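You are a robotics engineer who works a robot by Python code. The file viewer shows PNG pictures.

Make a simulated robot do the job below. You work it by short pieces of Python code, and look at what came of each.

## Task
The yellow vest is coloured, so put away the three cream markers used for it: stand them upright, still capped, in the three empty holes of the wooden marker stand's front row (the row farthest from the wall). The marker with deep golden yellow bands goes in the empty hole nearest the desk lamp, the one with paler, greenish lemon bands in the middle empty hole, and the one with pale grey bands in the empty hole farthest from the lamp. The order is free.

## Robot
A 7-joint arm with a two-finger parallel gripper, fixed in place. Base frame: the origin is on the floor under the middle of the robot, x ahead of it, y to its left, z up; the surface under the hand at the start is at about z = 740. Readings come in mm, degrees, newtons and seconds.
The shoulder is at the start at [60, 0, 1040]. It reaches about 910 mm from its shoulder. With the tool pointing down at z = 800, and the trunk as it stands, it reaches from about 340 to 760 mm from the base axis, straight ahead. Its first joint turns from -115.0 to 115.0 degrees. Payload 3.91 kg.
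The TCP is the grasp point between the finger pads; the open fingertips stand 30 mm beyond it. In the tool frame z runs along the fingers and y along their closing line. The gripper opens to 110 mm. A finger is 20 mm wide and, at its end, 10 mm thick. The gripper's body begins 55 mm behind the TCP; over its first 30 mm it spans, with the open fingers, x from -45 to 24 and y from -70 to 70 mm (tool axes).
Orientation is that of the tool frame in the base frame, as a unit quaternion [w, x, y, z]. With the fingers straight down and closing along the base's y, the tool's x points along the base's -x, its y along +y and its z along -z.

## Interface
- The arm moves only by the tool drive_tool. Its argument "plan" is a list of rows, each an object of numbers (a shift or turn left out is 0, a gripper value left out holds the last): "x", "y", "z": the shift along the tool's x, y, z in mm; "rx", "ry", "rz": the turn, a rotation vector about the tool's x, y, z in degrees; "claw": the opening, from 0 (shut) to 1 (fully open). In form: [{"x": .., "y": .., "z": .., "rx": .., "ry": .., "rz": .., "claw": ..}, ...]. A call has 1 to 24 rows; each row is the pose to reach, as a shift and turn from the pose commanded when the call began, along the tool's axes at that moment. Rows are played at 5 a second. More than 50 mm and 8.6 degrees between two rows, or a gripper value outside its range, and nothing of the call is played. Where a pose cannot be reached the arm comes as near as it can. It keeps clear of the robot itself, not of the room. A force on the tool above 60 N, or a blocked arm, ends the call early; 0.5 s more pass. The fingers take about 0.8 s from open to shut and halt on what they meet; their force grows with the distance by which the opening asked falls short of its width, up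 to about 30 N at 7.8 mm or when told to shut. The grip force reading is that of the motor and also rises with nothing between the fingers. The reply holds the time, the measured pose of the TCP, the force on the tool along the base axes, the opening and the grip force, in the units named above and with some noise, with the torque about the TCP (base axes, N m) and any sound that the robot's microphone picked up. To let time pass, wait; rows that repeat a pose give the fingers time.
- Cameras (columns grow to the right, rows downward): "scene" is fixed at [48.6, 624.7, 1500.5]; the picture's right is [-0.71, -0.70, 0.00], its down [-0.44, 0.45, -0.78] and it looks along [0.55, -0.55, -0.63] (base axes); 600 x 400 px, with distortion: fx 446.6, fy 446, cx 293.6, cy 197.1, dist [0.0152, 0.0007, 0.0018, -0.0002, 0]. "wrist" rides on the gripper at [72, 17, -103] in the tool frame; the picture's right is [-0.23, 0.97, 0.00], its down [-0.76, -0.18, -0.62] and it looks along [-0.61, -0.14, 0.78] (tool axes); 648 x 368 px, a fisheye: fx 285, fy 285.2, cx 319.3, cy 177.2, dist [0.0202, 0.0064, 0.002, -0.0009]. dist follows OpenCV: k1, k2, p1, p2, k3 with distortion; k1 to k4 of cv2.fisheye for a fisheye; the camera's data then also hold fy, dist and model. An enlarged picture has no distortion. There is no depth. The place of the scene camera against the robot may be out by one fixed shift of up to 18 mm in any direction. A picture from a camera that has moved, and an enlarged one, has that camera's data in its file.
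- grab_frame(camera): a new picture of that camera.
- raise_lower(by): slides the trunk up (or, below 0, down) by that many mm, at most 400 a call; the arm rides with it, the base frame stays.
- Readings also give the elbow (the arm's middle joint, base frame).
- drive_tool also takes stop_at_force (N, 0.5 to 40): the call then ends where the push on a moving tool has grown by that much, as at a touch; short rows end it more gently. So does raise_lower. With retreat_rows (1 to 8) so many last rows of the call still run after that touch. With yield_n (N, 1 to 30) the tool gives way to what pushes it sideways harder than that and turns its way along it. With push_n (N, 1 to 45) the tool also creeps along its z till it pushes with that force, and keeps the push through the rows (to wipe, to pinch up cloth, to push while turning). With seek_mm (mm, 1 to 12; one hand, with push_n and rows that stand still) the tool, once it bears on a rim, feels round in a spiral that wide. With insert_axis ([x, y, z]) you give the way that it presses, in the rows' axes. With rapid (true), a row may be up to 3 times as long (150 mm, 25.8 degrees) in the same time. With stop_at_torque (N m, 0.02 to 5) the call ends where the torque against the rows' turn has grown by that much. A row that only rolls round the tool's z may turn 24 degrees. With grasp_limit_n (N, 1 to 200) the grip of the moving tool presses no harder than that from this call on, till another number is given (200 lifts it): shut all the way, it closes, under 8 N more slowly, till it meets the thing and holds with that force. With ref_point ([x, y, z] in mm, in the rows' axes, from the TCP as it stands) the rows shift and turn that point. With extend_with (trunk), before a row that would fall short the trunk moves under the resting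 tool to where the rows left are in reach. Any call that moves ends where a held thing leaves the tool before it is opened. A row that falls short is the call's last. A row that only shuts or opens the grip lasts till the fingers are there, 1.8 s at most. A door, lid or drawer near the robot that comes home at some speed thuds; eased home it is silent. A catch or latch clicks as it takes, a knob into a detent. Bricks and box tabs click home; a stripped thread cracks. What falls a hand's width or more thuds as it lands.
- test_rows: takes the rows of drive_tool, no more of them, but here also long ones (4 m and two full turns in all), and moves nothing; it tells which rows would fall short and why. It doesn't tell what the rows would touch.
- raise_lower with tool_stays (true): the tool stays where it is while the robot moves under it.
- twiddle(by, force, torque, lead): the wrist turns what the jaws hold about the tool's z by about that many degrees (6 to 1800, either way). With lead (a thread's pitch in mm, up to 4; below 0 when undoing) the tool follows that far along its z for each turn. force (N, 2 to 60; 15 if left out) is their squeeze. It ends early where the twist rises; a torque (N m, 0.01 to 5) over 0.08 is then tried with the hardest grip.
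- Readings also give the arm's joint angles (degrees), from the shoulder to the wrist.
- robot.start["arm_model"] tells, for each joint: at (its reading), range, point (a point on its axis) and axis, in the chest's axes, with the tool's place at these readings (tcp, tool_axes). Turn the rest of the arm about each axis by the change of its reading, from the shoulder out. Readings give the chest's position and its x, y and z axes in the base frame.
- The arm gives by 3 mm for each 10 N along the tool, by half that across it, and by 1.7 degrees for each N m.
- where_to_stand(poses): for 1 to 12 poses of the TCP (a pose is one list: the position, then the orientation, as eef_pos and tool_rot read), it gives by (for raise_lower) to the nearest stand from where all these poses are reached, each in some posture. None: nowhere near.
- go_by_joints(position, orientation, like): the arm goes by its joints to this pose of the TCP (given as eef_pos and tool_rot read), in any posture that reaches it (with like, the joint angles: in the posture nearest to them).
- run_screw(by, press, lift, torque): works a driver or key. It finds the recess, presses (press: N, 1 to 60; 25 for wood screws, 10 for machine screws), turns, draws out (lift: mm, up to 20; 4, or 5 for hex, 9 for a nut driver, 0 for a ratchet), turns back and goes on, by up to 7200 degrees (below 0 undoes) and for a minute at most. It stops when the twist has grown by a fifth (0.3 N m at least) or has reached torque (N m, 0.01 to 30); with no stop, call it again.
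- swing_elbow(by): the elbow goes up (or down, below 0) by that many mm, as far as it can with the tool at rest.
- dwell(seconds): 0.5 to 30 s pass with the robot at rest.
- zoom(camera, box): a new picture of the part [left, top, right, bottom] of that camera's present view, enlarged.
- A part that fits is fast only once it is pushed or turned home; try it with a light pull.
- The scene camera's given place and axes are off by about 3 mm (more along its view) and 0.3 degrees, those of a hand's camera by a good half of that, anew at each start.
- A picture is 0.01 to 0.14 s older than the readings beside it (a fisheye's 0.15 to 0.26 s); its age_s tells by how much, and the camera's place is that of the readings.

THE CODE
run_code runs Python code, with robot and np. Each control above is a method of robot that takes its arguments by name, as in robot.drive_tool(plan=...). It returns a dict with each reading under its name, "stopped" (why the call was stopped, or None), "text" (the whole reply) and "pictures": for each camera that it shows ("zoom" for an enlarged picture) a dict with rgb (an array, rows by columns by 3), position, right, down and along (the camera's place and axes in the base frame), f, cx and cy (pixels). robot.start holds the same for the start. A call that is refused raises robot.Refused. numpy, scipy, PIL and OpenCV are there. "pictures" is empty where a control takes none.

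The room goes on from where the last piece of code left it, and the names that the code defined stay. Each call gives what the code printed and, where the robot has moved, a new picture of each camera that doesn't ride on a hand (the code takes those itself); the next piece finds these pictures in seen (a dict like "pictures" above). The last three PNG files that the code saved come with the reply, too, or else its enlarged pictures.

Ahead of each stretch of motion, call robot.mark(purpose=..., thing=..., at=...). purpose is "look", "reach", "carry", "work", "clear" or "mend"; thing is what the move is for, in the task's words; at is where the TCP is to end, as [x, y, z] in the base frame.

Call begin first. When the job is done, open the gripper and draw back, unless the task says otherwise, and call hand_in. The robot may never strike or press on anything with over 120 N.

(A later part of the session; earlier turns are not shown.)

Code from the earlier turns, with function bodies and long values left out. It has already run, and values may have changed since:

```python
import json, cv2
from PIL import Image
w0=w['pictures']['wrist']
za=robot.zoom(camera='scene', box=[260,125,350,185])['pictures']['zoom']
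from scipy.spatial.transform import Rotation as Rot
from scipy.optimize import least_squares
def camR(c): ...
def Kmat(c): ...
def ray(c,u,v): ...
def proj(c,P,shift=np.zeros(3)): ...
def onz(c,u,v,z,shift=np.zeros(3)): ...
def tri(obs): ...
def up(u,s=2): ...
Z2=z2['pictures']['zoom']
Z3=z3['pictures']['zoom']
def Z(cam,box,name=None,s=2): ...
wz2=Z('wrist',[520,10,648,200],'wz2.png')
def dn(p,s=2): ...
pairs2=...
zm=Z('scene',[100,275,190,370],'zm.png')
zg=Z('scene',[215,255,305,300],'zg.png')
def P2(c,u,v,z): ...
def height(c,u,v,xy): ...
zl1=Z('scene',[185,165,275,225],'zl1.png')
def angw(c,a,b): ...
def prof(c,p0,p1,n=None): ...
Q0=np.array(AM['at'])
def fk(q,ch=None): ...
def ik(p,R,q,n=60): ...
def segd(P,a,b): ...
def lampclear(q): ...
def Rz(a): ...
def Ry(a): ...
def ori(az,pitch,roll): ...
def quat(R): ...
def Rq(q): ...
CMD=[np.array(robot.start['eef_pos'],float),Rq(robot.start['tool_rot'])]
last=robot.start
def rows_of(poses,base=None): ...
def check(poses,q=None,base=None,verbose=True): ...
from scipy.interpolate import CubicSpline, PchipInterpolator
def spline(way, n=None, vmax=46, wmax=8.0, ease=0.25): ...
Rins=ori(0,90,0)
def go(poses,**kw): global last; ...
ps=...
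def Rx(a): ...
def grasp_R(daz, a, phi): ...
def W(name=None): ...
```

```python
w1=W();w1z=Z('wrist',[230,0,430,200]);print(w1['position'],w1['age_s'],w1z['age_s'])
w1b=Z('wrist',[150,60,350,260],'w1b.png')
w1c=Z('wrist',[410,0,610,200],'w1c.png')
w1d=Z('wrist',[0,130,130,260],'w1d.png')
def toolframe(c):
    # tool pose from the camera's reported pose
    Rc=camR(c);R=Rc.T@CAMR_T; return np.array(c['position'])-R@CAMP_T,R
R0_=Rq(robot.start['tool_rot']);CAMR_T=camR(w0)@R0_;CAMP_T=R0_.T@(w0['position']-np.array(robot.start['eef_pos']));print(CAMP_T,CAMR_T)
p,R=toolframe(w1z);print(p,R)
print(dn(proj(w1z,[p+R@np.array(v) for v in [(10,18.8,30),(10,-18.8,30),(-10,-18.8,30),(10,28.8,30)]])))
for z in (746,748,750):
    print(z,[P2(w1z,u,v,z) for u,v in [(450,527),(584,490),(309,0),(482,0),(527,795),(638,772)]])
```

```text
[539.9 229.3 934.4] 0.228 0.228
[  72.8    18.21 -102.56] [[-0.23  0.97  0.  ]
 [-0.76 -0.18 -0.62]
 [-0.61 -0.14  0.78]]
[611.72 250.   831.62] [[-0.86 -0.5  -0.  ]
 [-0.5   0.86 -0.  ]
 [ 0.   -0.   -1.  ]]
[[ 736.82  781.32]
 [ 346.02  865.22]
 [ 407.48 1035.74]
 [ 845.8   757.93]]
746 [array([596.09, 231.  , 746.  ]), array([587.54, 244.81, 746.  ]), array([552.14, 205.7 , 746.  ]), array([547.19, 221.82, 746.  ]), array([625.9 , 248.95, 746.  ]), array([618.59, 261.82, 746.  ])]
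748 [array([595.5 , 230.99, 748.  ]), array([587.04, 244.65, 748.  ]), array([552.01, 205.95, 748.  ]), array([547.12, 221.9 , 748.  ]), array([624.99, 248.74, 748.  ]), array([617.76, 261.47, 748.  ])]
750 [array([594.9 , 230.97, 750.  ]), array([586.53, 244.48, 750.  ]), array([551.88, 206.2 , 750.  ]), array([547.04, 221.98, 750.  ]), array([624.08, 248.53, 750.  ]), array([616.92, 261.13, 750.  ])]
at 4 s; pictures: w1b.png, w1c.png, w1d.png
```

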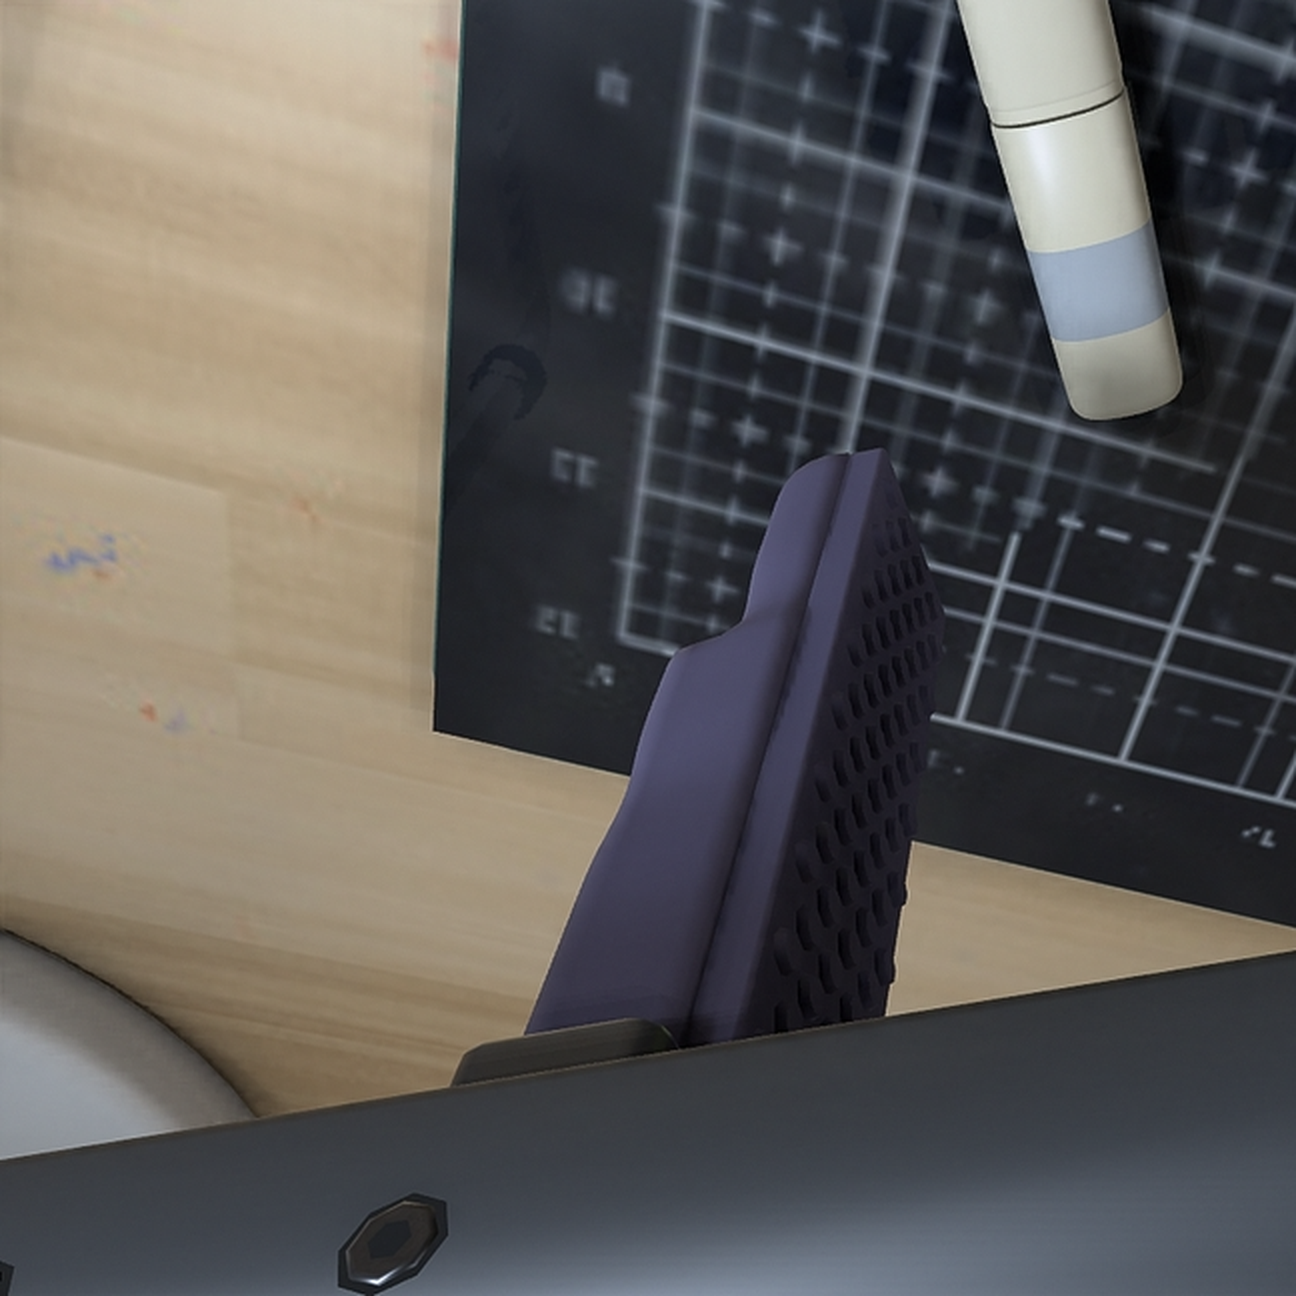

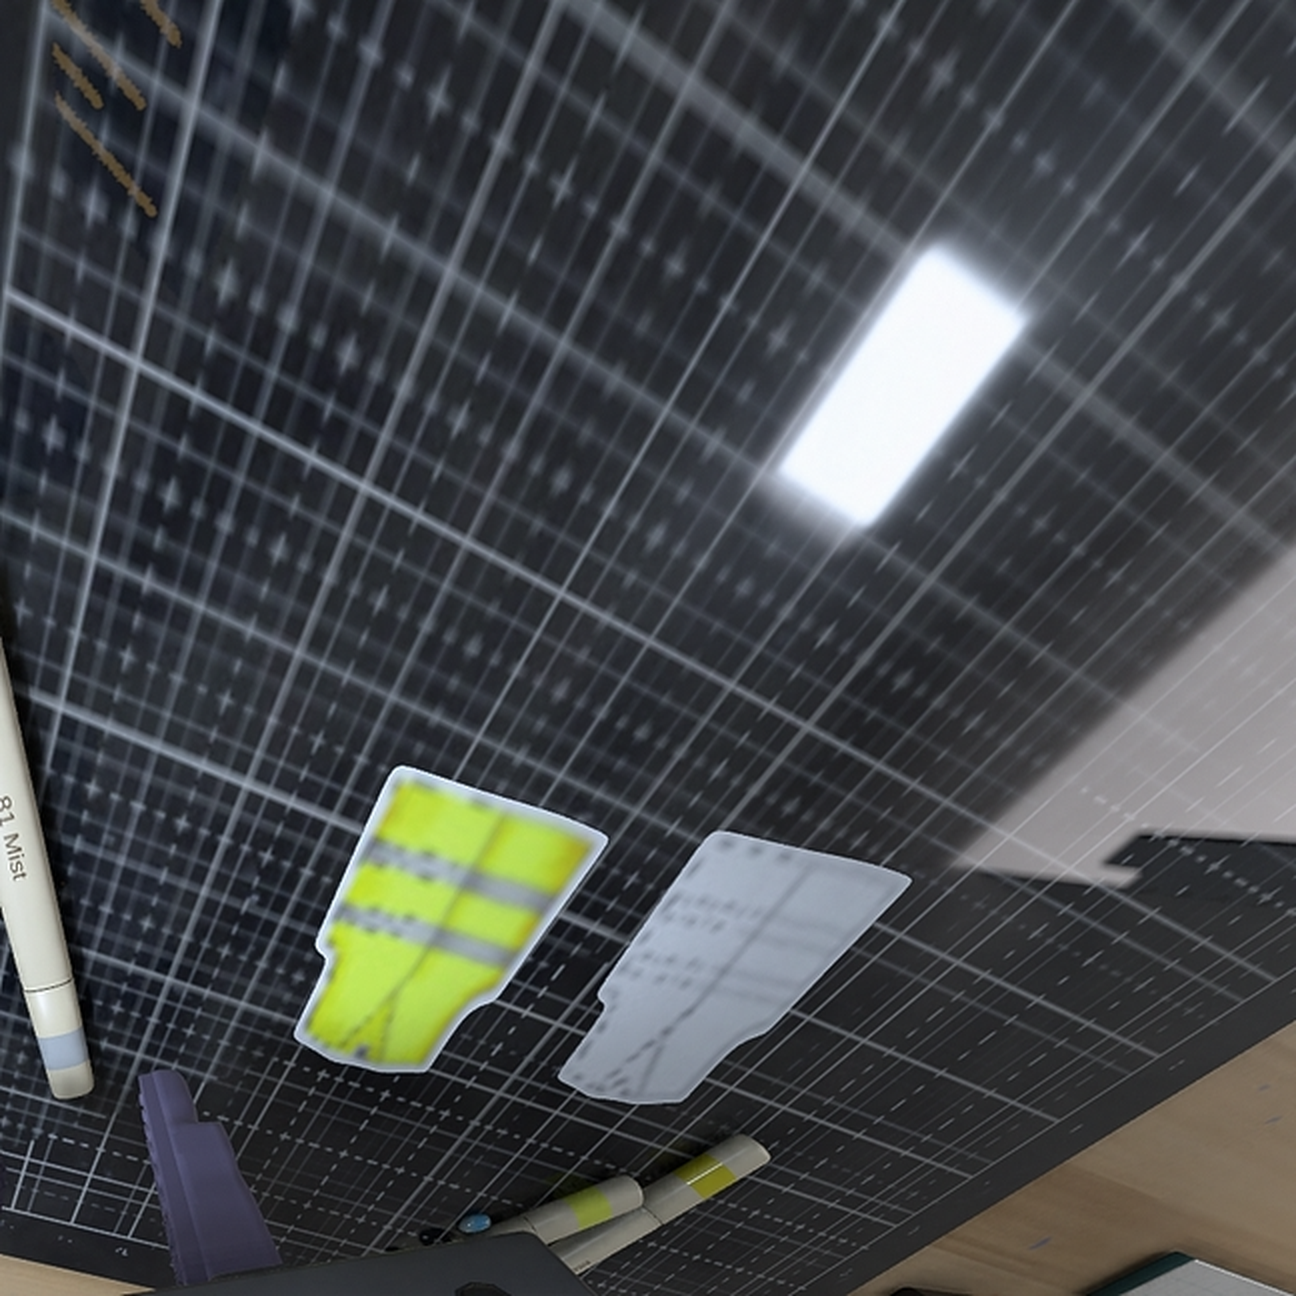

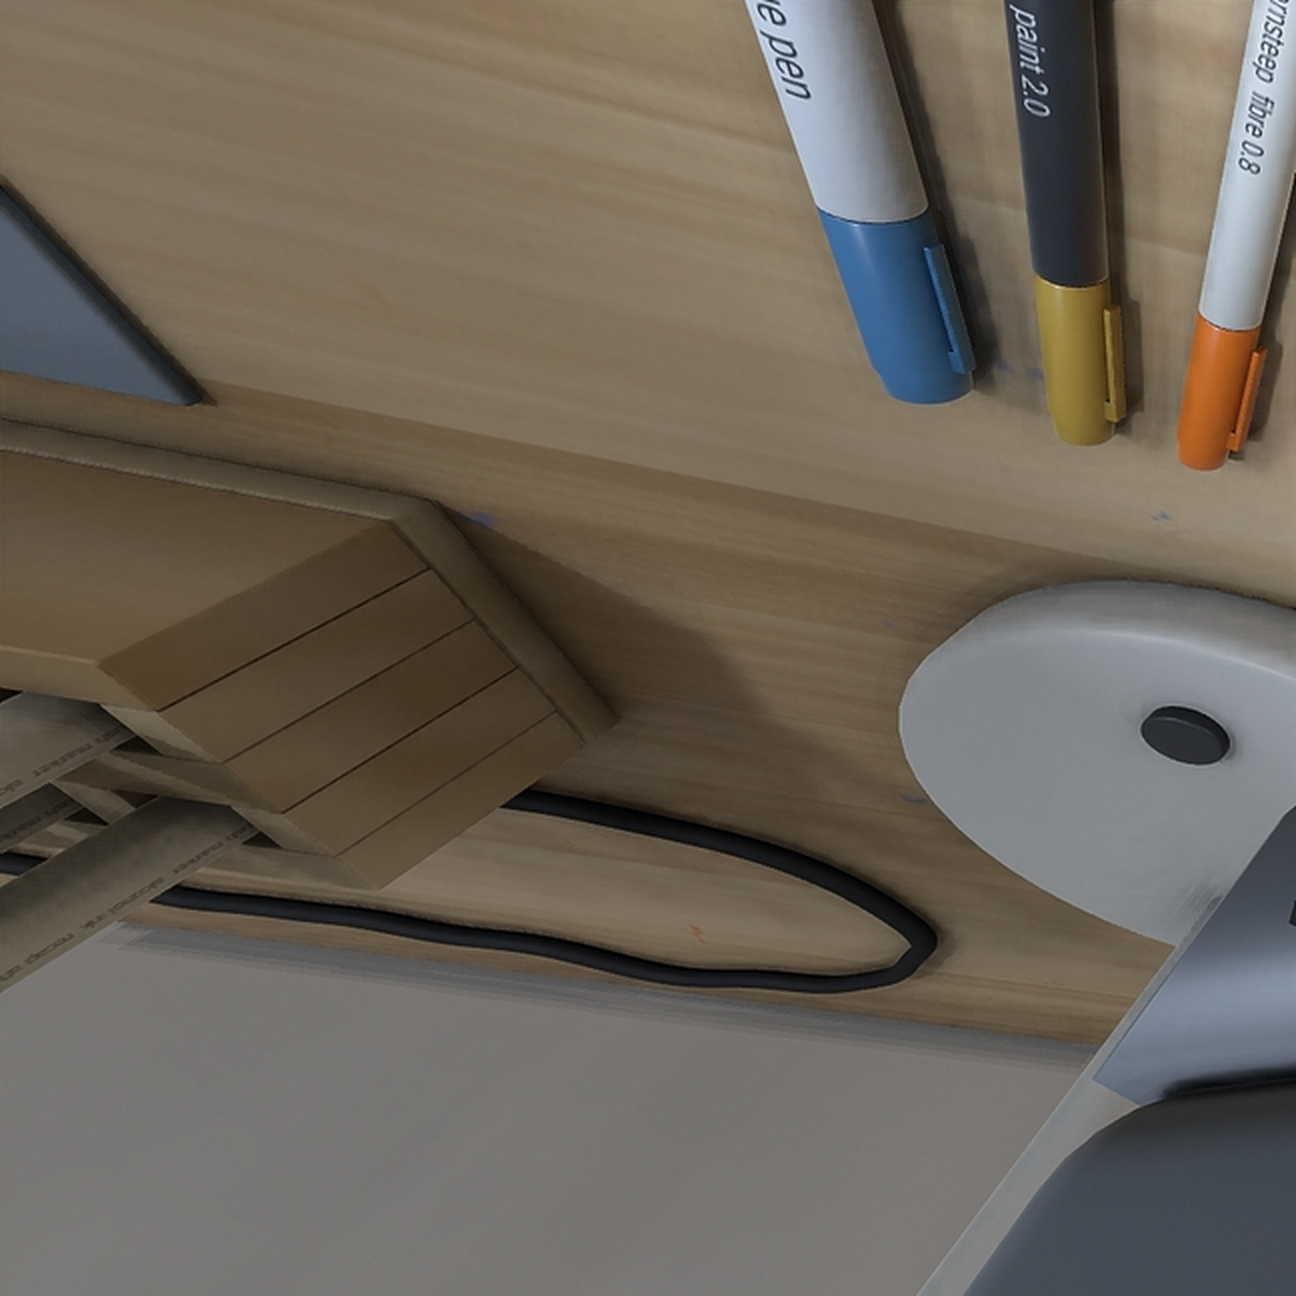

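```python
for i in range(4):
    g=robot.grab_frame(camera='wrist');print({k:v for k,v in g.items() if k not in('pictures','text')},g['pictures']['wrist']['position'],g['pictures']['wrist']['along']*100)
def ortho(c,x0,x1,y0,y1,z,res=0.25):
    xs=np.arange(x1,x0,-res);ys=np.arange(y1,y0,-res)
    X,Y=np.meshgrid(xs,ys,indexing='ij');P=np.c_[X.ravel(),Y.ravel(),np.full(X.size,z)]
    uv=proj(c,P).astype(np.float32).reshape(X.shape+(2,))
    return cv2.remap(c['rgb'],uv[...,0],uv[...,1],cv2.INTER_CUBIC)
def hp(im):
    g=cv2.cvtColor(im,cv2.COLOR_RGB2GRAY).astype(np.float32);g=cv2.GaussianBlur(g,(0,0),1.5);return g-cv2.GaussianBlur(g,(0,0),12)
def match(a,b,x,y,z,h=14,m=6,res=0.25):
    A=ortho(a,x-h,x+h,y-h,y+h,z,res);B=ortho(b,x-h-m,x+h+m,y-h-m,y+h+m,z,res)
    if (A.sum(2)==0).mean()>0.002 or (B.sum(2)==0).mean()>0.002: return None
    r=cv2.matchTemplate(hp(B),hp(A),cv2.TM_CCOEFF_NORMED);i,j=np.unravel_index(r.argmax(),r.shape)
    if not(0<i<r.shape[0]-1 and 0<j<r.shape[1]-1): return None
    di=0.5*(r[i-1,j]-r[i+1,j])/(r[i-1,j]-2*r[i,j]+r[i+1,j]);dj=0.5*(r[i,j-1]-r[i,j+1])/(r[i,j-1]-2*r[i,j]+r[i,j+1])
    d=np.array([m-(i+di)*res,m-(j+dj)*res,0])
    return r.max(),d,proj(a,[x,y,z])[0],proj(b,np.array([x,y,z])+d)[0]
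MM=[]
for x in range(450,690,28):
  for y in range(205,520,28):
    best=None
    for a in (zg,zm,Z2,Z3):
      for b in (w1z,w1b,w1c):
        m=match(a,b,x,y,741.5)
        if m and (best is None or m[0]>best[2][0]): best=(a,b,m)
    if best and best[2][0]>0.7:
        MM.append(best);print(x,y,round(best[2][0],2),best[2][1])
```

```text
{'stopped': None, 'taken': ''} [539.9 229.3 934.4] [ 59.44  18.02 -78.37]
{'stopped': None, 'taken': ''} [539.9 229.3 934.4] [ 59.44  18.02 -78.37]
{'stopped': None, 'taken': ''} [539.9 229.3 934.4] [ 59.44  18.02 -78.37]
{'stopped': None, 'taken': ''} [539.9 229.3 934.4] [ 59.44  18.02 -78.37]
450 401 0.98 [-4.29  3.5   0.  ]
478 233 0.96 [-4.25  0.21  0.  ]
478 345 0.98 [-4.01  2.5   0.  ]
478 373 0.98 [-3.95  2.94  0.  ]
478 401 0.98 [-3.89  3.28  0.  ]
478 429 0.97 [-3.82  3.73  0.  ]
506 233 0.97 [-3.78  0.07  0.  ]
506 261 0.97 [-3.72  0.8   0.  ]
506 317 0.98 [-3.6   1.87  0.  ]
506 345 0.99 [-3.59  2.32  0.  ]
506 373 0.99 [-3.59  2.84  0.  ]
506 401 0.98 [-3.57  3.21  0.  ]
506 429 0.99 [-3.5   3.58  0.  ]
506 457 0.97 [-3.61  4.24  0.  ]
534 233 0.96 [-3.22  0.02  0.  ]
534 261 0.98 [-3.18  0.73  0.  ]
534 289 0.98 [-3.29  1.24  0.  ]
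534 317 0.99 [-3.29  1.77  0.  ]
534 345 0.99 [-3.37  2.29  0.  ]
534 373 0.98 [-3.18  2.81  0.  ]
534 401 0.96 [-3.23  3.02  0.  ]
534 429 0.97 [-3.3   3.71  0.  ]
534 457 0.95 [-3.27  4.13  0.  ]
534 485 0.91 [-3.01  3.89  0.  ]
562 261 0.97 [-2.74  0.56  0.  ]
562 289 0.96 [-2.84  1.22  0.  ]
562 317 0.99 [-3.02  1.53  0.  ]
562 345 0.97 [-3.08  2.16  0.  ]
562 373 0.98 [-2.72  2.52  0.  ]
562 401 0.89 [-2.85  2.92  0.  ]
562 429 0.91 [-2.71  3.47  0.  ]
562 457 0.97 [-2.81  3.78  0.  ]
562 485 0.91 [-2.7   3.61  0.  ]
590 261 0.89 [-2.3   0.59  0.  ]
590 289 0.96 [-2.43  1.04  0.  ]
590 317 0.96 [-2.57  1.54  0.  ]
590 345 0.98 [-2.52  1.68  0.  ]
590 373 0.97 [-2.48  2.2   0.  ]
590 401 0.98 [-2.28  2.38  0.  ]
590 429 0.95 [-2.27  2.73  0.  ]
590 457 0.86 [-2.26  3.03  0.  ]
618 205 0.97 [-2.03 -0.82  0.  ]
618 317 0.92 [-2.06  1.05  0.  ]
618 345 0.98 [-2.04  1.47  0.  ]
618 373 0.97 [-1.91  1.8   0.  ]
618 401 0.98 [-2.03  2.23  0.  ]
618 429 0.87 [-2.1   2.56  0.  ]
646 205 0.94 [-1.47 -0.9   0.  ]
646 261 0.92 [-1.61 -0.04  0.  ]
646 345 0.76 [-1.76  1.34  0.  ]
646 373 0.97 [-1.71  1.65  0.  ]
646 401 0.95 [-1.71  2.    0.  ]
674 261 0.93 [-1.13 -0.04  0.  ]
674 289 0.95 [-1.33  0.48  0.  ]
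at 4 s; pictures: none, as the robot has not moved
```

```python
def iswrist(c): return abs(c['position'][2]-1500.5)>1
def ob(c,u,v,raw=False):
    d=ray(c,u,v) if raw else ray(c,up(u),up(v)); return dict(w=iswrist(c),o=np.array(c['position'],float),R=camR(c),d=d)
TR=[]  # tracks: (obs list, plane)
for a,b,m in MM:
    if m[0]>0.9: TR.append(([ob(a,*m[2],raw=True),ob(b,*m[3],raw=True)],'mat'))
for i,(a,pa,b,pb) in enumerate(pairs2[:-1]):
    TR.append(([ob(a,*pa),ob(b,*pb)],None if i in (9,10) else 'desk'))
TR.append(([ob(Z3,210.5,292.5),ob(wz2,753,1241),ob(w1b,434,730)],'mat'))
iST=len(TR)
TR.append(([ob(za,331,697),ob(w1d,437,501)],'desk'))
TR.append(([ob(za,329,501),ob(w1d,98,665)],None))
TR.append(([ob(za,76,360),ob(w1d,380,889)],None))
TR.append(([ob(za,293,705),ob(w1d,481,520)],'desk'))
TR.append(([ob(zl1,701,410),ob(w1d,1184,737)],None))
TR.append(([ob(zl1,906,594),ob(w1d,1162,516)],'desk'))
def corr(o,x):
    if o['w']:
        Rt=o['R'].T@CAMR_T
        return o['o']+Rt@x[6:9],Rt@Rot.from_rotvec(np.radians(x[9:12])).as_matrix()@Rt.T@o['d']
    return o['o']+x[0:3],Rot.from_rotvec(np.radians(x[3:6])).apply(o['d'])
def solvept(obs,plane,x):
    od=[corr(o,x) for o in obs]
    P,_=tri(od)
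    A=np.zeros((3,3));b=np.zeros(3);ws=[]
    for (o,d),oo in zip(od,obs):
        w=1/(np.linalg.norm(P-o)*(0.0012 if oo['w'] else 0.0004));ws.append(w)
        M=(np.eye(3)-np.outer(d,d))*w*w;A+=M;b+=M@o
    if plane:
        z=x[12] if plane=='desk' else x[13];A[2,2]+=100;b[2]+=100*z
    P=np.linalg.solve(A,b)
    res=[np.cross(P-o,d)*w for (o,d),w in zip(od,ws)]
    return P,np.concatenate(res)
def resid(x):
    r=[solvept(o,pl,x)[1] for o,pl in TR]
    r.append(x[:12]/np.array([8,8,8,.25,.25,.25,1.2,1.2,1.2,.15,.15,.15]));r.append([(x[13]-x[12]-2.5)/0.7])
    return np.concatenate(r)
XB=np.r_[np.zeros(12),740,743]
def BA():
    global XB
    s=least_squares(resid,XB,loss='soft_l1',x_scale=np.r_[[1]*3,[.1]*3,[1]*3,[.1]*3,1,1]);XB=s.x
    print(XB,'rms',np.sqrt(np.mean(s.fun**2)));print(np.sqrt(np.diag(np.linalg.inv(s.jac.T@s.jac))))
BA()
for o,pl in TR[iST-1:]: P,r_=solvept(o,pl,XB);print(P,np.abs(r_).max().round(1))
def PZ(c,u,v,z):
    o,d=corr(ob(c,u,v),XB);return o+d*(z-o[2])/d[2]
zc_=XB[13]+6.5
print([PZ(w1z,u,v,zc_) for u,v in [(450,527),(584,490),(309,0),(482,0),(527,795),(638,772),(585,812)]])
print(PZ(zg,140,337,zc_),PZ(zg,1000,510,zc_))
```

```text
[  3.27   1.83  -3.96  -0.25  -0.02  -0.19   0.05   0.31  -0.08  -0.03
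  -0.28   0.   741.   746.91] rms 0.34475739776532494
[2.17 1.31 2.3  0.07 0.1  0.1  1.16 1.19 1.19 0.06 0.11 0.09 1.33 1.32]
[705.43 173.3  746.91] 2.1
[794.07 -95.14 741.  ] 0.7
[794.5  -96.02 792.04] 0.3
[872.68 -95.34 792.21] 0.0
[797.7  -87.82 741.01] 0.2
[803.6   68.62 761.67] 0.1
[750.44  62.34 741.  ] 0.1
[array([594.5 , 231.7 , 753.41]), array([586.28, 244.99, 753.41]), array([552.19, 207.38, 753.41]), array([547.44, 222.88, 753.41]), array([623.27, 248.99, 753.41]), array([616.23, 261.38, 753.41]), array([623.34, 256.67, 753.41])]
[621.38 256.64 753.41] [494.91 183.21 753.41]
at 4 s; pictures: none, as the robot has not moved
```

```python
zt=Z('scene',[315,310,360,340],'zt.png')
zu=Z('scene',[270,270,315,300],'zu.png')
zv=Z('scene',[200,215,260,290],'zv.png')
```

```text
at 4 s; pictures: zt.png, zu.png, zv.png
```

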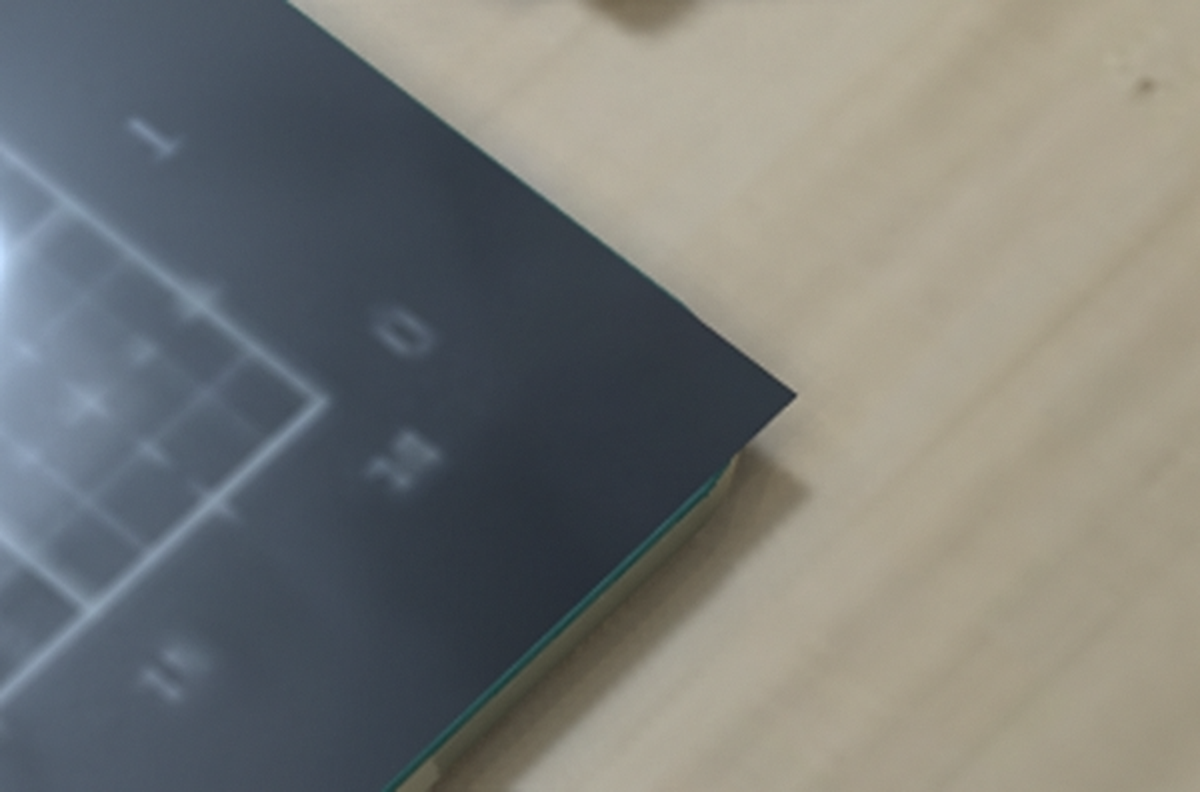

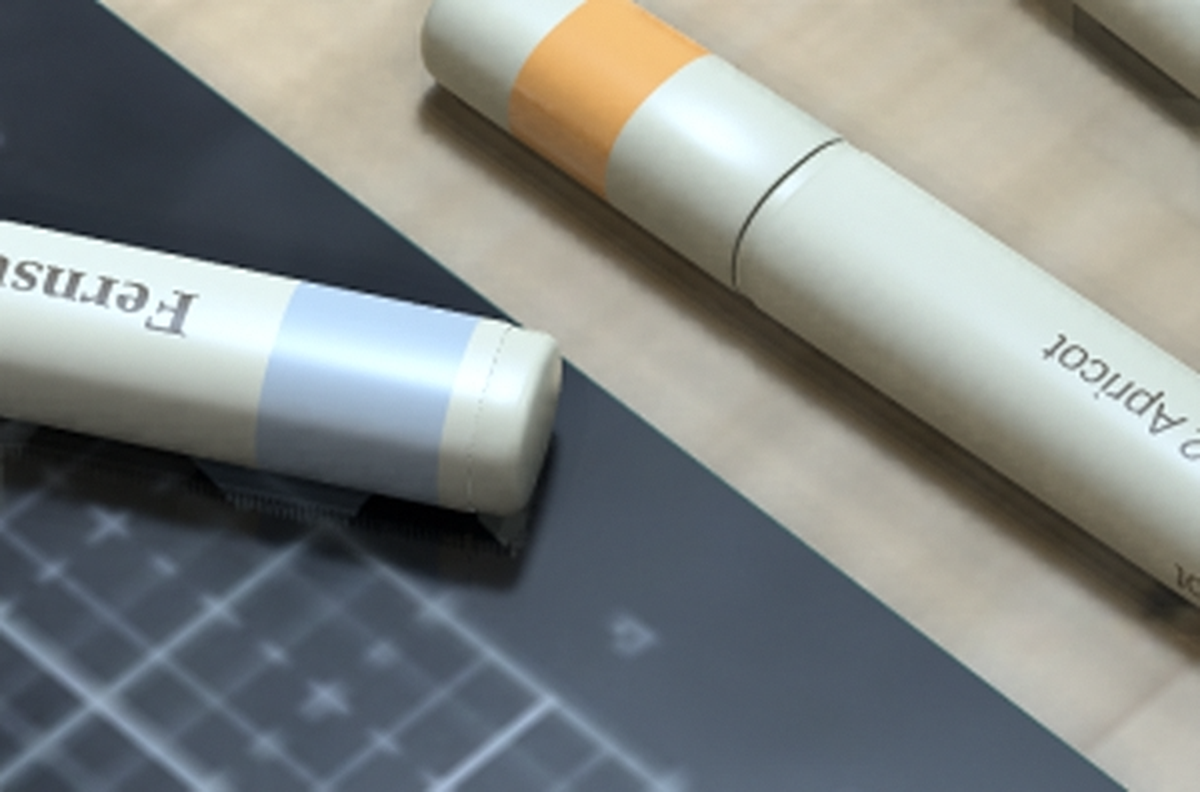

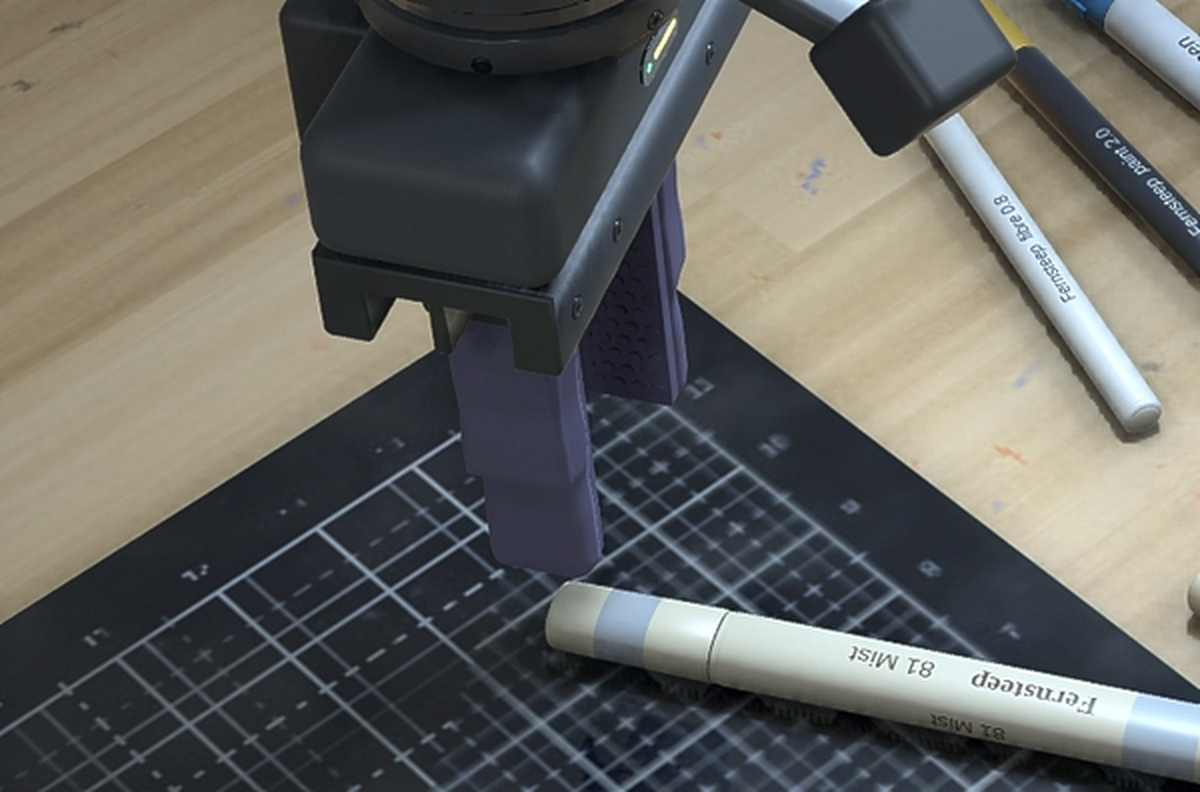

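```python
CAMP_T=np.array([72,17,-103.])
print(fk(last['joint angles'])[0],toolframe(w1)[0])
def line(p1,R1,fr,claws=None,base=None):
    p0,R0=CMD if base is None else base
    rv=Rot.from_matrix(R1@R0.T).as_rotvec()
    return [(p0+(np.array(p1,float)-p0)*f,Rot.from_rotvec(rv*f).as_matrix()@R0,None if claws is None else claws[i]) for i,f in enumerate(fr)]
robot.mark(purpose='reach',thing='marker with pale grey bands',at=[611.5,249.3,778])
r=go(line([611.5,249.3,778],ori(30,0,0),[0.2,0.55,0.82,0.95,1.0],[0.32,0.3,0.28,0.27,0.27]))
w2=W();w2z=Z('wrist',[230,0,430,200],'w2z.png');w2b=Z('wrist',[100,40,300,240]);w2c=Z('wrist',[380,0,580,200])
print(toolframe(w2)[0],fk(last['joint angles'])[0])
zv2=Z('scene',[205,245,265,285],'zv2.png')
```

```text
[610.79 250.59 830.7 ] [610.42 250.63 831.19]
time_s: 5.5
eef_pos: [610.4, 250.4, 777.1]
tool_rot: [-0.002, -0.262, 0.965, -0.001]
ft_force: [0.3, -0.6, 0.2]
ft_torque: [-0.01, -0.01, 0.01]
finger_gap: 29.8
grip_force: 0.0
joint angles: [-23.9, 63.1, 1.1, 73.5, -1.5, 43.7, -4.7]
elbow: [394.0, 147.9, 1183.4]
joints allow a turn about the tool's z of: [210.0, -200.0]
trunk travel left (down, up): [-625.0, 365.0]
chest position: [0.7, 0.4, 1039.4]
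chest axes: [[1.0, -0.0001, -0.0002], [0.0001, 1.0, -0.0001], [0.0002, 0.0001, 1.0]]
off [-1.1  1.1 -0.9] [-0.17  0.19  0.38]
[609.11 249.56 776.21] [610.09 250.45 776.53]
at 6 s; pictures: scene, w2z.png, zv2.png
```

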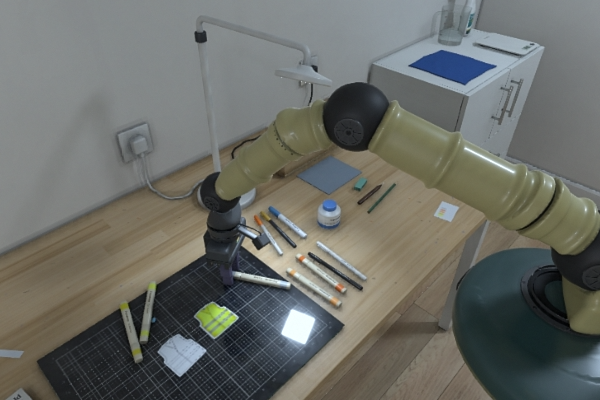

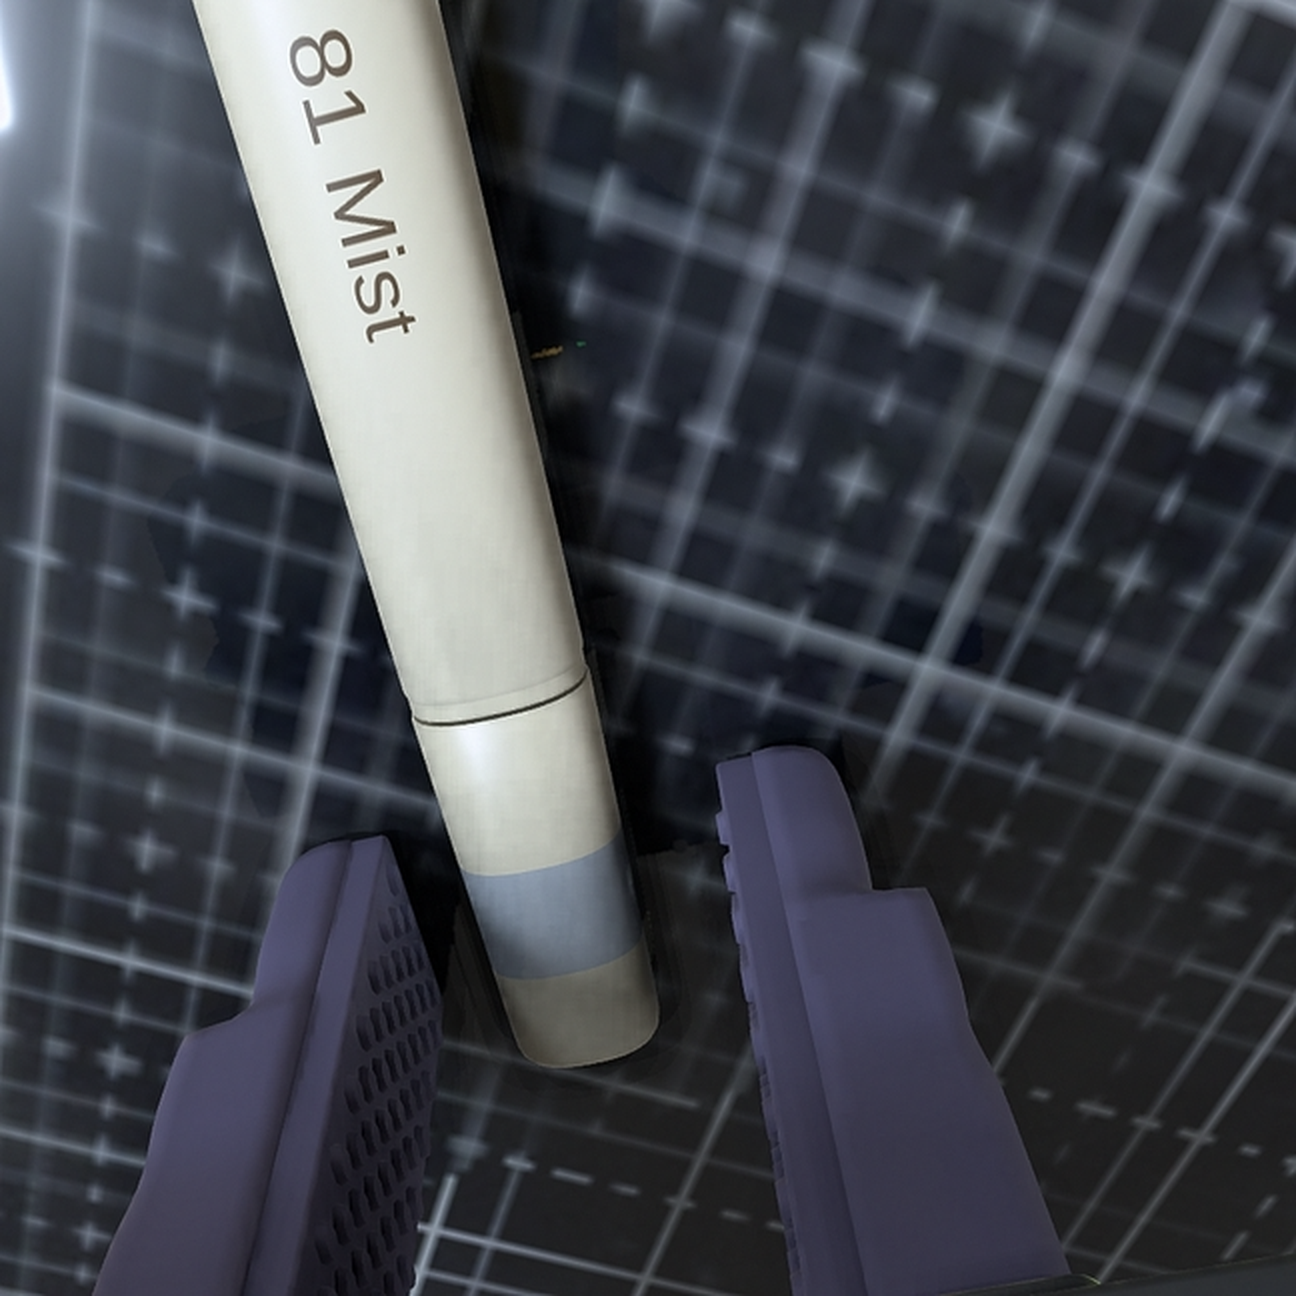

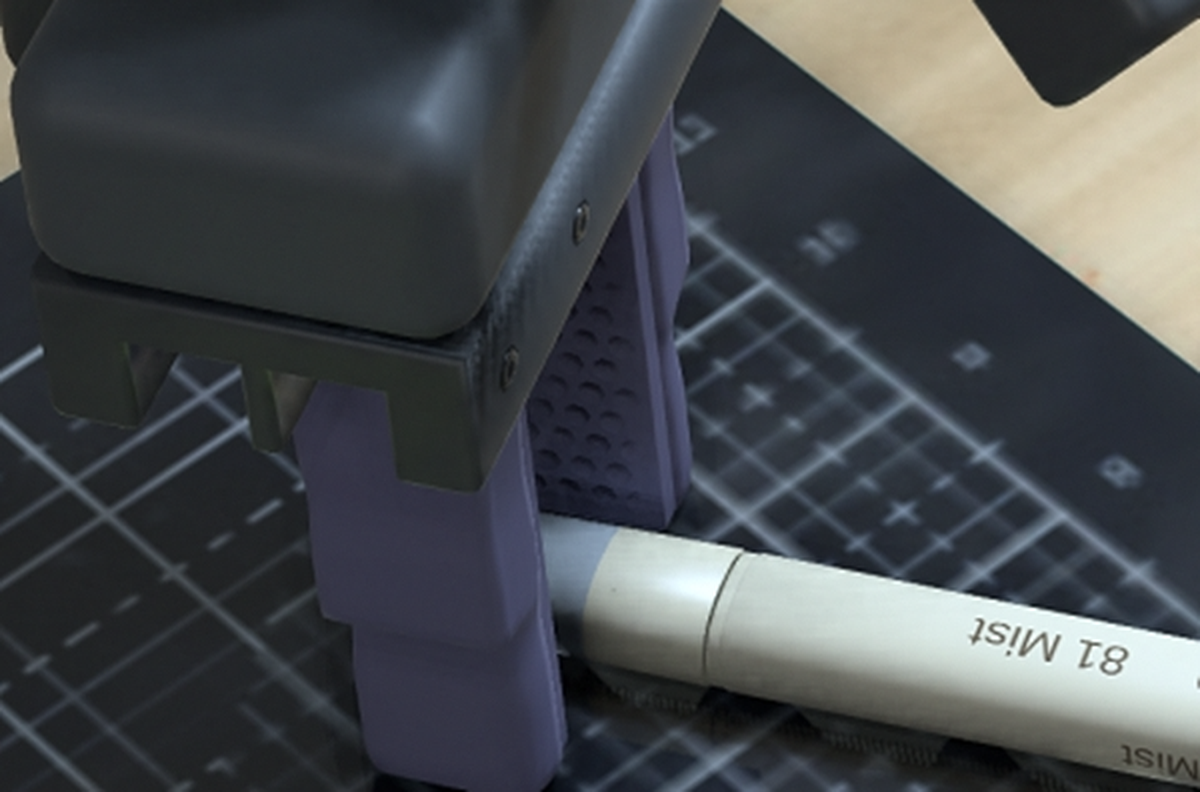

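```python
n0=len(TR)
for x in range(540,700,20):
  for y in range(195,420,20):
    best=None
    for a in (w1z,w1b,w1c):
      for b in (w2z,w2b,w2c):
        m=match(a,b,x,y,746.5,h=9,m=3)
        if m and (best is None or m[0]>best[2][0]): best=(a,b,m)
    if best and best[2][0]>0.95:
        a,b,m=best
        P,e=tri([corr(ob(a,*m[2],raw=True),XB),corr(ob(b,*m[3],raw=True),XB)])
        if abs(P[2]-746.5)<3: TR.append(([ob(a,*m[2],raw=True),ob(b,*m[3],raw=True)],'mat'))
        print(x,y,round(m[0],2),m[1],P[2].round(1),end=' | ')
def resid(x):
    r=[solvept(o,pl,x)[1] for o,pl in TR]
    r.append(x[:12]/np.array([8,8,8,.25,.25,.25,1.2,1.2,1.2,.15,.15,.15]));r.append([(x[13]-x[12]-6)/0.7])
    return np.concatenate(r)
print();BA()
p,R=toolframe(w2z)
def intool(c,u,v,axis,val):
    o,d=corr(ob(c,u,v),XB);p,R=toolframe(c);o=R.T@(o-p);d=R.T@d
    return o+d*(val-o[axis])/d[axis]
print('finger corners',intool(w2z,717,764,2,30),intool(w2z,386,837,2,30),intool(w2z,441,1005,2,30))
print('outer',intool(w2z,845,790,0,8),intool(w2z,873,889,0,8),intool(w2z,926,888,0,8),intool(w2z,253,1005,0,8),intool(w2z,190,1035,0,8))
print('marker',[intool(w2z,u,v,2,23.5) for u,v in [(413,718),(587,670),(191,0),(440,0),(515,1040),(659,1005),(590,1063)]])
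```

```text
540 275 0.99 [-1.24 -0.89  0.  ] 736.7 | 540 295 0.99 [-1.26 -1.03  0.  ] 738.8 | 540 315 0.99 [-1.23 -0.99  0.  ] 740.9 | 540 335 0.95 [-1.18 -0.96  0.  ] 742.2 | 540 375 0.99 [-1.28 -1.34  0.  ] 742.4 | 540 415 0.98 [-1.26 -1.35  0.  ] 743.5 | 560 255 0.98 [-1.41 -0.92  0.  ] 721.0 | 560 275 0.99 [-1.42 -0.99  0.  ] 731.4 | 560 295 0.99 [-1.36 -1.02  0.  ] 736.5 | 560 315 0.99 [-1.36 -1.    0.  ] 739.3 | 560 335 0.96 [-1.45 -1.2   0.  ] 740.1 | 560 375 0.99 [-1.42 -1.32  0.  ] 741.9 | 560 395 0.98 [-1.38 -1.45  0.  ] 742.3 | 580 195 0.99 [-1.51 -0.53  0.  ] 738.6 | 580 215 0.95 [-1.4  -1.05  0.  ] 734.4 | 580 255 0.98 [-1.54 -0.94  0.  ] 726.3 | 580 275 0.98 [-1.54 -1.01  0.  ] 731.5 | 580 295 0.98 [-1.48 -1.01  0.  ] 735.8 | 580 315 0.99 [-1.52 -1.27  0.  ] 737.2 | 580 335 0.97 [-1.52 -1.08  0.  ] 740.0 | 580 355 0.99 [-1.53 -1.32  0.  ] 740.5 | 580 375 0.99 [-1.51 -1.36  0.  ] 741.4 | 580 395 0.99 [-1.49 -1.47  0.  ] 741.9 | 600 195 0.99 [-1.65 -0.52  0.  ] 737.8 | 600 215 0.97 [-1.66 -0.69  0.  ] 734.0 | 600 315 0.98 [-1.54 -1.19  0.  ] 737.8 | 600 335 0.98 [-1.55 -1.24  0.  ] 739.3 | 600 355 0.97 [-1.55 -1.34  0.  ] 740.3 | 600 375 0.95 [-1.54 -1.45  0.  ] 741.0 | 620 195 0.97 [-1.85 -0.51  0.  ] 737.8 | 620 335 0.99 [-1.81 -1.46  0.  ] 738.4 | 640 195 0.99 [-2.02 -0.48  0.  ] 738.3 | 660 195 0.99 [-2.15 -0.46  0.  ] 738.9 | 680 195 0.96 [-2.36 -0.43  0.  ] 739.2 | 
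[  3.99   1.98  -4.53  -0.26  -0.03  -0.22  -0.1    0.31  -0.09  -0.04
  -0.28   0.03 740.77 747.1 ] rms 0.25197458658047983
[2.   1.31 2.22 0.07 0.1  0.1  1.15 1.19 1.2  0.06 0.11 0.09 1.31 1.3 ]
finger corners [10.16 16.48 30.  ] [ 10.06 -15.24  30.  ] [ -9.25 -15.45  30.  ]
outer [ 8.   27.11 23.89] [ 8.   26.88  6.11] [ 8.   30.81  4.64] [  8.   -25.53   7.7 ] [  8.   -30.67   4.9 ]
marker [array([23.22, -8.04, 23.5 ]), array([23.91,  7.36, 23.5 ]), array([73.54, -7.93, 23.5 ]), array([69.82,  7.95, 23.5 ]), array([-10.9 ,  -7.88,  23.5 ]), array([-10.12,   6.77,  23.5 ]), array([-15.3 ,  -1.28,  23.5 ])]
at 6 s; pictures: none, as the robot has not moved
```

```python
robot.mark(purpose='reach',thing='marker with pale grey bands',at=[611.5,249.3,778])
r=go([(CMD[0],CMD[1],0.0)],grasp_limit_n=22)
w3z=Z('wrist',[230,0,430,200],'w3z.png')
def wpose(w):
    al,rr,z,pitch,yaw,roll,claw=w   # wrist azimuth, radius, height; tool pitch; tool azimuth minus wrist azimuth; roll
    R=ori(al+yaw,pitch,roll);wr=np.array([60.5+rr*np.cos(np.radians(al)),rr*np.sin(np.radians(al)),z])
    return (wr+205*R[:,2],R,float(np.clip(claw,0,1)))
def wcoord(p,R,claw=0,roll_near=0):
    wr=p-205*R[:,2];al=np.degrees(np.arctan2(wr[1],wr[0]-60.5));z=R[:,2]
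    pitch=np.degrees(np.arccos(np.clip(-z[2],-1,1)));az=np.degrees(np.arctan2(z[1],z[0])) if pitch>0.5 else al
    M=ori(az,pitch,0).T@R;roll=-np.degrees(np.arctan2(M[1,0],M[0,0]));roll=(roll-roll_near+180)%360-180+roll_near
    return [al,np.hypot(wr[0]-60.5,wr[1]),wr[2],pitch,(az-al+180)%360-180,roll,claw]
def spl(W,pose,n=None,vmax=47,wmax=8.1,r0=(0.4,0.75),r1=(0.3,0.7)):
    W=np.array(W,float)
    def cost(a,b): 
        A,B=pose(a),pose(b);return np.linalg.norm([np.linalg.norm(A[0]-B[0])/vmax,np.degrees(Rot.from_matrix(A[1].T@B[1]).magnitude())/wmax],ord=8)
    t=np.r_[0,np.cumsum([cost(W[i],W[i+1]) for i in range(len(W)-1)])]
    f=PchipInterpolator(t,W);tt=np.linspace(0,t[-1],300);D=f(tt)
    s=np.r_[0,np.cumsum([cost(D[i],D[i+1]) for i in range(299)])]
    for N in ([n] if n else range(len(r0)+len(r1),80)):
        v=np.ones(N)
        for i,x in enumerate(r0): v[i]=x
        for i,x in enumerate(r1): v[N-1-i]=x
        if n or s[-1]/v.sum()<=1: break
    u=np.cumsum(v)/v.sum()*s[-1]
    return [pose(f(x)) for x in np.interp(u,s,tt)]
def PC(c,u,v,z): return PZ(c,u,v,z)
for nm,cs in dict(h4=[(548,271),(606,239),(657,266),(598,298)],h6=[(729,172),(783,142),(834,168),(779,198)],h8=[(902,77),(951,49),(1004,73),(950,103)]).items():
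    print(nm,np.mean([PZ(za,u,v,792) for u,v in cs],0))
print([solvept(o,pl,XB)[0] for o,pl in TR[iST:iST+3]])
wa=wcoord(*CMD);wb=wcoord(np.array([793,-322,938.]),Rins);print(wa,wb)
ps=spl([wa,[wa[0],wa[1]-8,wa[2]+45,2,0,wa[5],0],[22,485,1072,24,0,4,0],[8,388,1062,54,0,1,0],[-12,410,1005,78,3,0,0],[-27,515,957,89,17,0,0],wb],wpose)
q=check(ps);print(len(ps))
print(np.array([p+R@np.array([133,0,23.5]) for p,R,_ in ps]).round(0))
print(robot.test_rows(plan=rows_of(ps[:24]))['text'])
```

```text
time_s: 6.8
eef_pos: [610.3, 250.2, 776.8]
tool_rot: [0.001, -0.26, 0.966, 0.001]
ft_force: [0.2, -0.8, 0.4]
mean force: [0.05, -0.19, 0.29]
ft_torque: [-0.02, 0.03, -0.01]
finger_gap: 13.8
grip_force: 17.7
joint angles: [-23.7, 63.0, 1.2, 73.7, -1.4, 43.2, -4.8]
elbow: [390.8, 147.5, 1181.0]
joints allow a turn about the tool's z of: [210.0, -200.0]
trunk travel left (down, up): [-625.0, 365.0]
chest position: [0.6, 0.3, 1039.4]
chest axes: [[1.0, -0.0001, -0.0001], [0.0001, 1.0, 0.0], [0.0001, 0.0, 1.0]]
off [-1.2  0.9 -1.2] [ 0.14 -0.08  0.13]
h4 [ 816.53 -204.32  792.  ]
h6 [ 816.4  -264.32  792.  ]
h8 [ 816.48 -324.6   792.  ]
[array([794.24, -95.38, 740.76]), array([794.53, -96.1 , 791.93]), array([872.73, -95.48, 792.08])]
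[np.float64(24.344378226574044), np.float64(604.7739164348939), np.float64(983.0), np.float64(0.0), np.float64(0.0), np.float64(5.655621773425935), 0] [np.float64(-31.4009990323444), np.float64(618.0131471093475), np.float64(938.0), np.float64(89.99999999999999), np.float64(31.4009990323444), np.float64(0.0), 0]
[611.7 249.4 796.7] step 19 mm 0.4 deg q [-24.  61.   1.  75.  -1.  44.  -5.] err 0.000 lamp 71
[609.6 247.9 831.2] step 35 mm 2.9 deg q [-24.  56.   1.  79.  -1.  42.  -5.] err 0.000 lamp 70
[599.1 235.8 857.4] step 31 mm 8.0 deg q [-23.  48.   1.  91.  -1.  30.  -4.] err 0.000 lamp 65
[590.1 221.8 875.8] step 25 mm 8.1 deg q [-22.  43.   0. 101.  -1.  17.  -4.] err 0.000 lamp 62
[587.5 206.2 889.1] step 21 mm 8.1 deg q [-21.  39.   0. 109.  -1.   5.  -3.] err 0.000 lamp 60
[588.3 180.3 901.4] step 29 mm 8.0 deg q [-19.  37.   0. 115.  -0.  -6.  -3.] err 0.000 lamp 57
[590.6 147.6 914.4] step 35 mm 8.0 deg q [-16.  35.   0. 121.  -0. -17.  -2.] err 0.000 lamp 55
[596.4 112.  927.9] step 38 mm 7.8 deg q [-12.  34.  -0. 125.  -0. -26.  -1.] err 0.000 lamp 50
[609.5  76.  941.9] step 41 mm 7.7 deg q [ -9.  34.  -1. 126.  -1. -34.   0.] err 0.000 lamp 40
[626.7  37.9 952.6] step 43 mm 7.3 deg q [ -6.  35.  -2. 126.  -1. -41.   1.] err 0.000 lamp 33
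[640.7  -4.2 958.4] step 45 mm 7.0 deg q [ -2.  37.  -4. 126.  -2. -48.   3.] err 0.000 lamp 38
[651.1 -48.6 961.1] step 46 mm 6.5 deg q [  1.  40.  -5. 124.  -3. -55.   4.] err 0.000 lamp 55
[657.6 -94.4 962.1] step 46 mm 6.0 deg q [  5.  42.  -6. 123.  -4. -61.   5.] err 0.000 lamp 76
[ 663.2 -140.7  962.6] step 47 mm 5.2 deg q [  9.  45.  -8. 120.  -5. -66.   7.] err 0.000 lamp 90
[ 677.  -185.4  962.2] step 47 mm 4.0 deg q [ 12.  49.  -9. 115.  -7. -68.   9.] err 0.000 lamp 104
[ 696.1 -228.1  959.8] step 47 mm 3.1 deg q [ 16.  52.  -9. 108. -11. -68.  11.] err 0.000 lamp 121
[ 720.  -267.8  953.8] step 47 mm 2.5 deg q [ 20.  57. -10.  98. -17. -67.  15.] err 0.000 lamp 140
[ 753.6 -299.   945.6] step 47 mm 4.2 deg q [ 24.  63. -10.  85. -25. -63.  21.] err 0.000 lamp 158
[ 780.9 -315.8  940.3] step 32 mm 4.1 deg q [ 26.  68.  -9.  73. -32. -59.  28.] err 0.000 lamp 171
[ 793. -322.  938.] step 14 mm 1.9 deg q [ 27.  70.  -9.  67. -36. -58.  31.] err 0.000 lamp 176
20
[[ 497.  183.  772.]
 [ 496.  182.  800.]
 [ 489.  175.  809.]
 [ 486.  167.  810.]
 [ 490.  159.  808.]
 [ 499.  143.  807.]
 [ 511.  120.  809.]
 [ 527.   94.  814.]
 [ 552.   66.  820.]
 [ 581.   33.  825.]
 [ 608.   -5.  827.]
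 [ 630.  -48.  828.]
 [ 648.  -93.  827.]
 [ 664. -141.  828.]
 [ 686. -187.  827.]
 [ 712. -231.  826.]
 [ 741. -272.  820.]
 [ 776. -301.  812.]
 [ 804. -317.  807.]
 [ 817. -322.  805.]]
every row is in reach
at 7 s; pictures: scene, w3z.png
```

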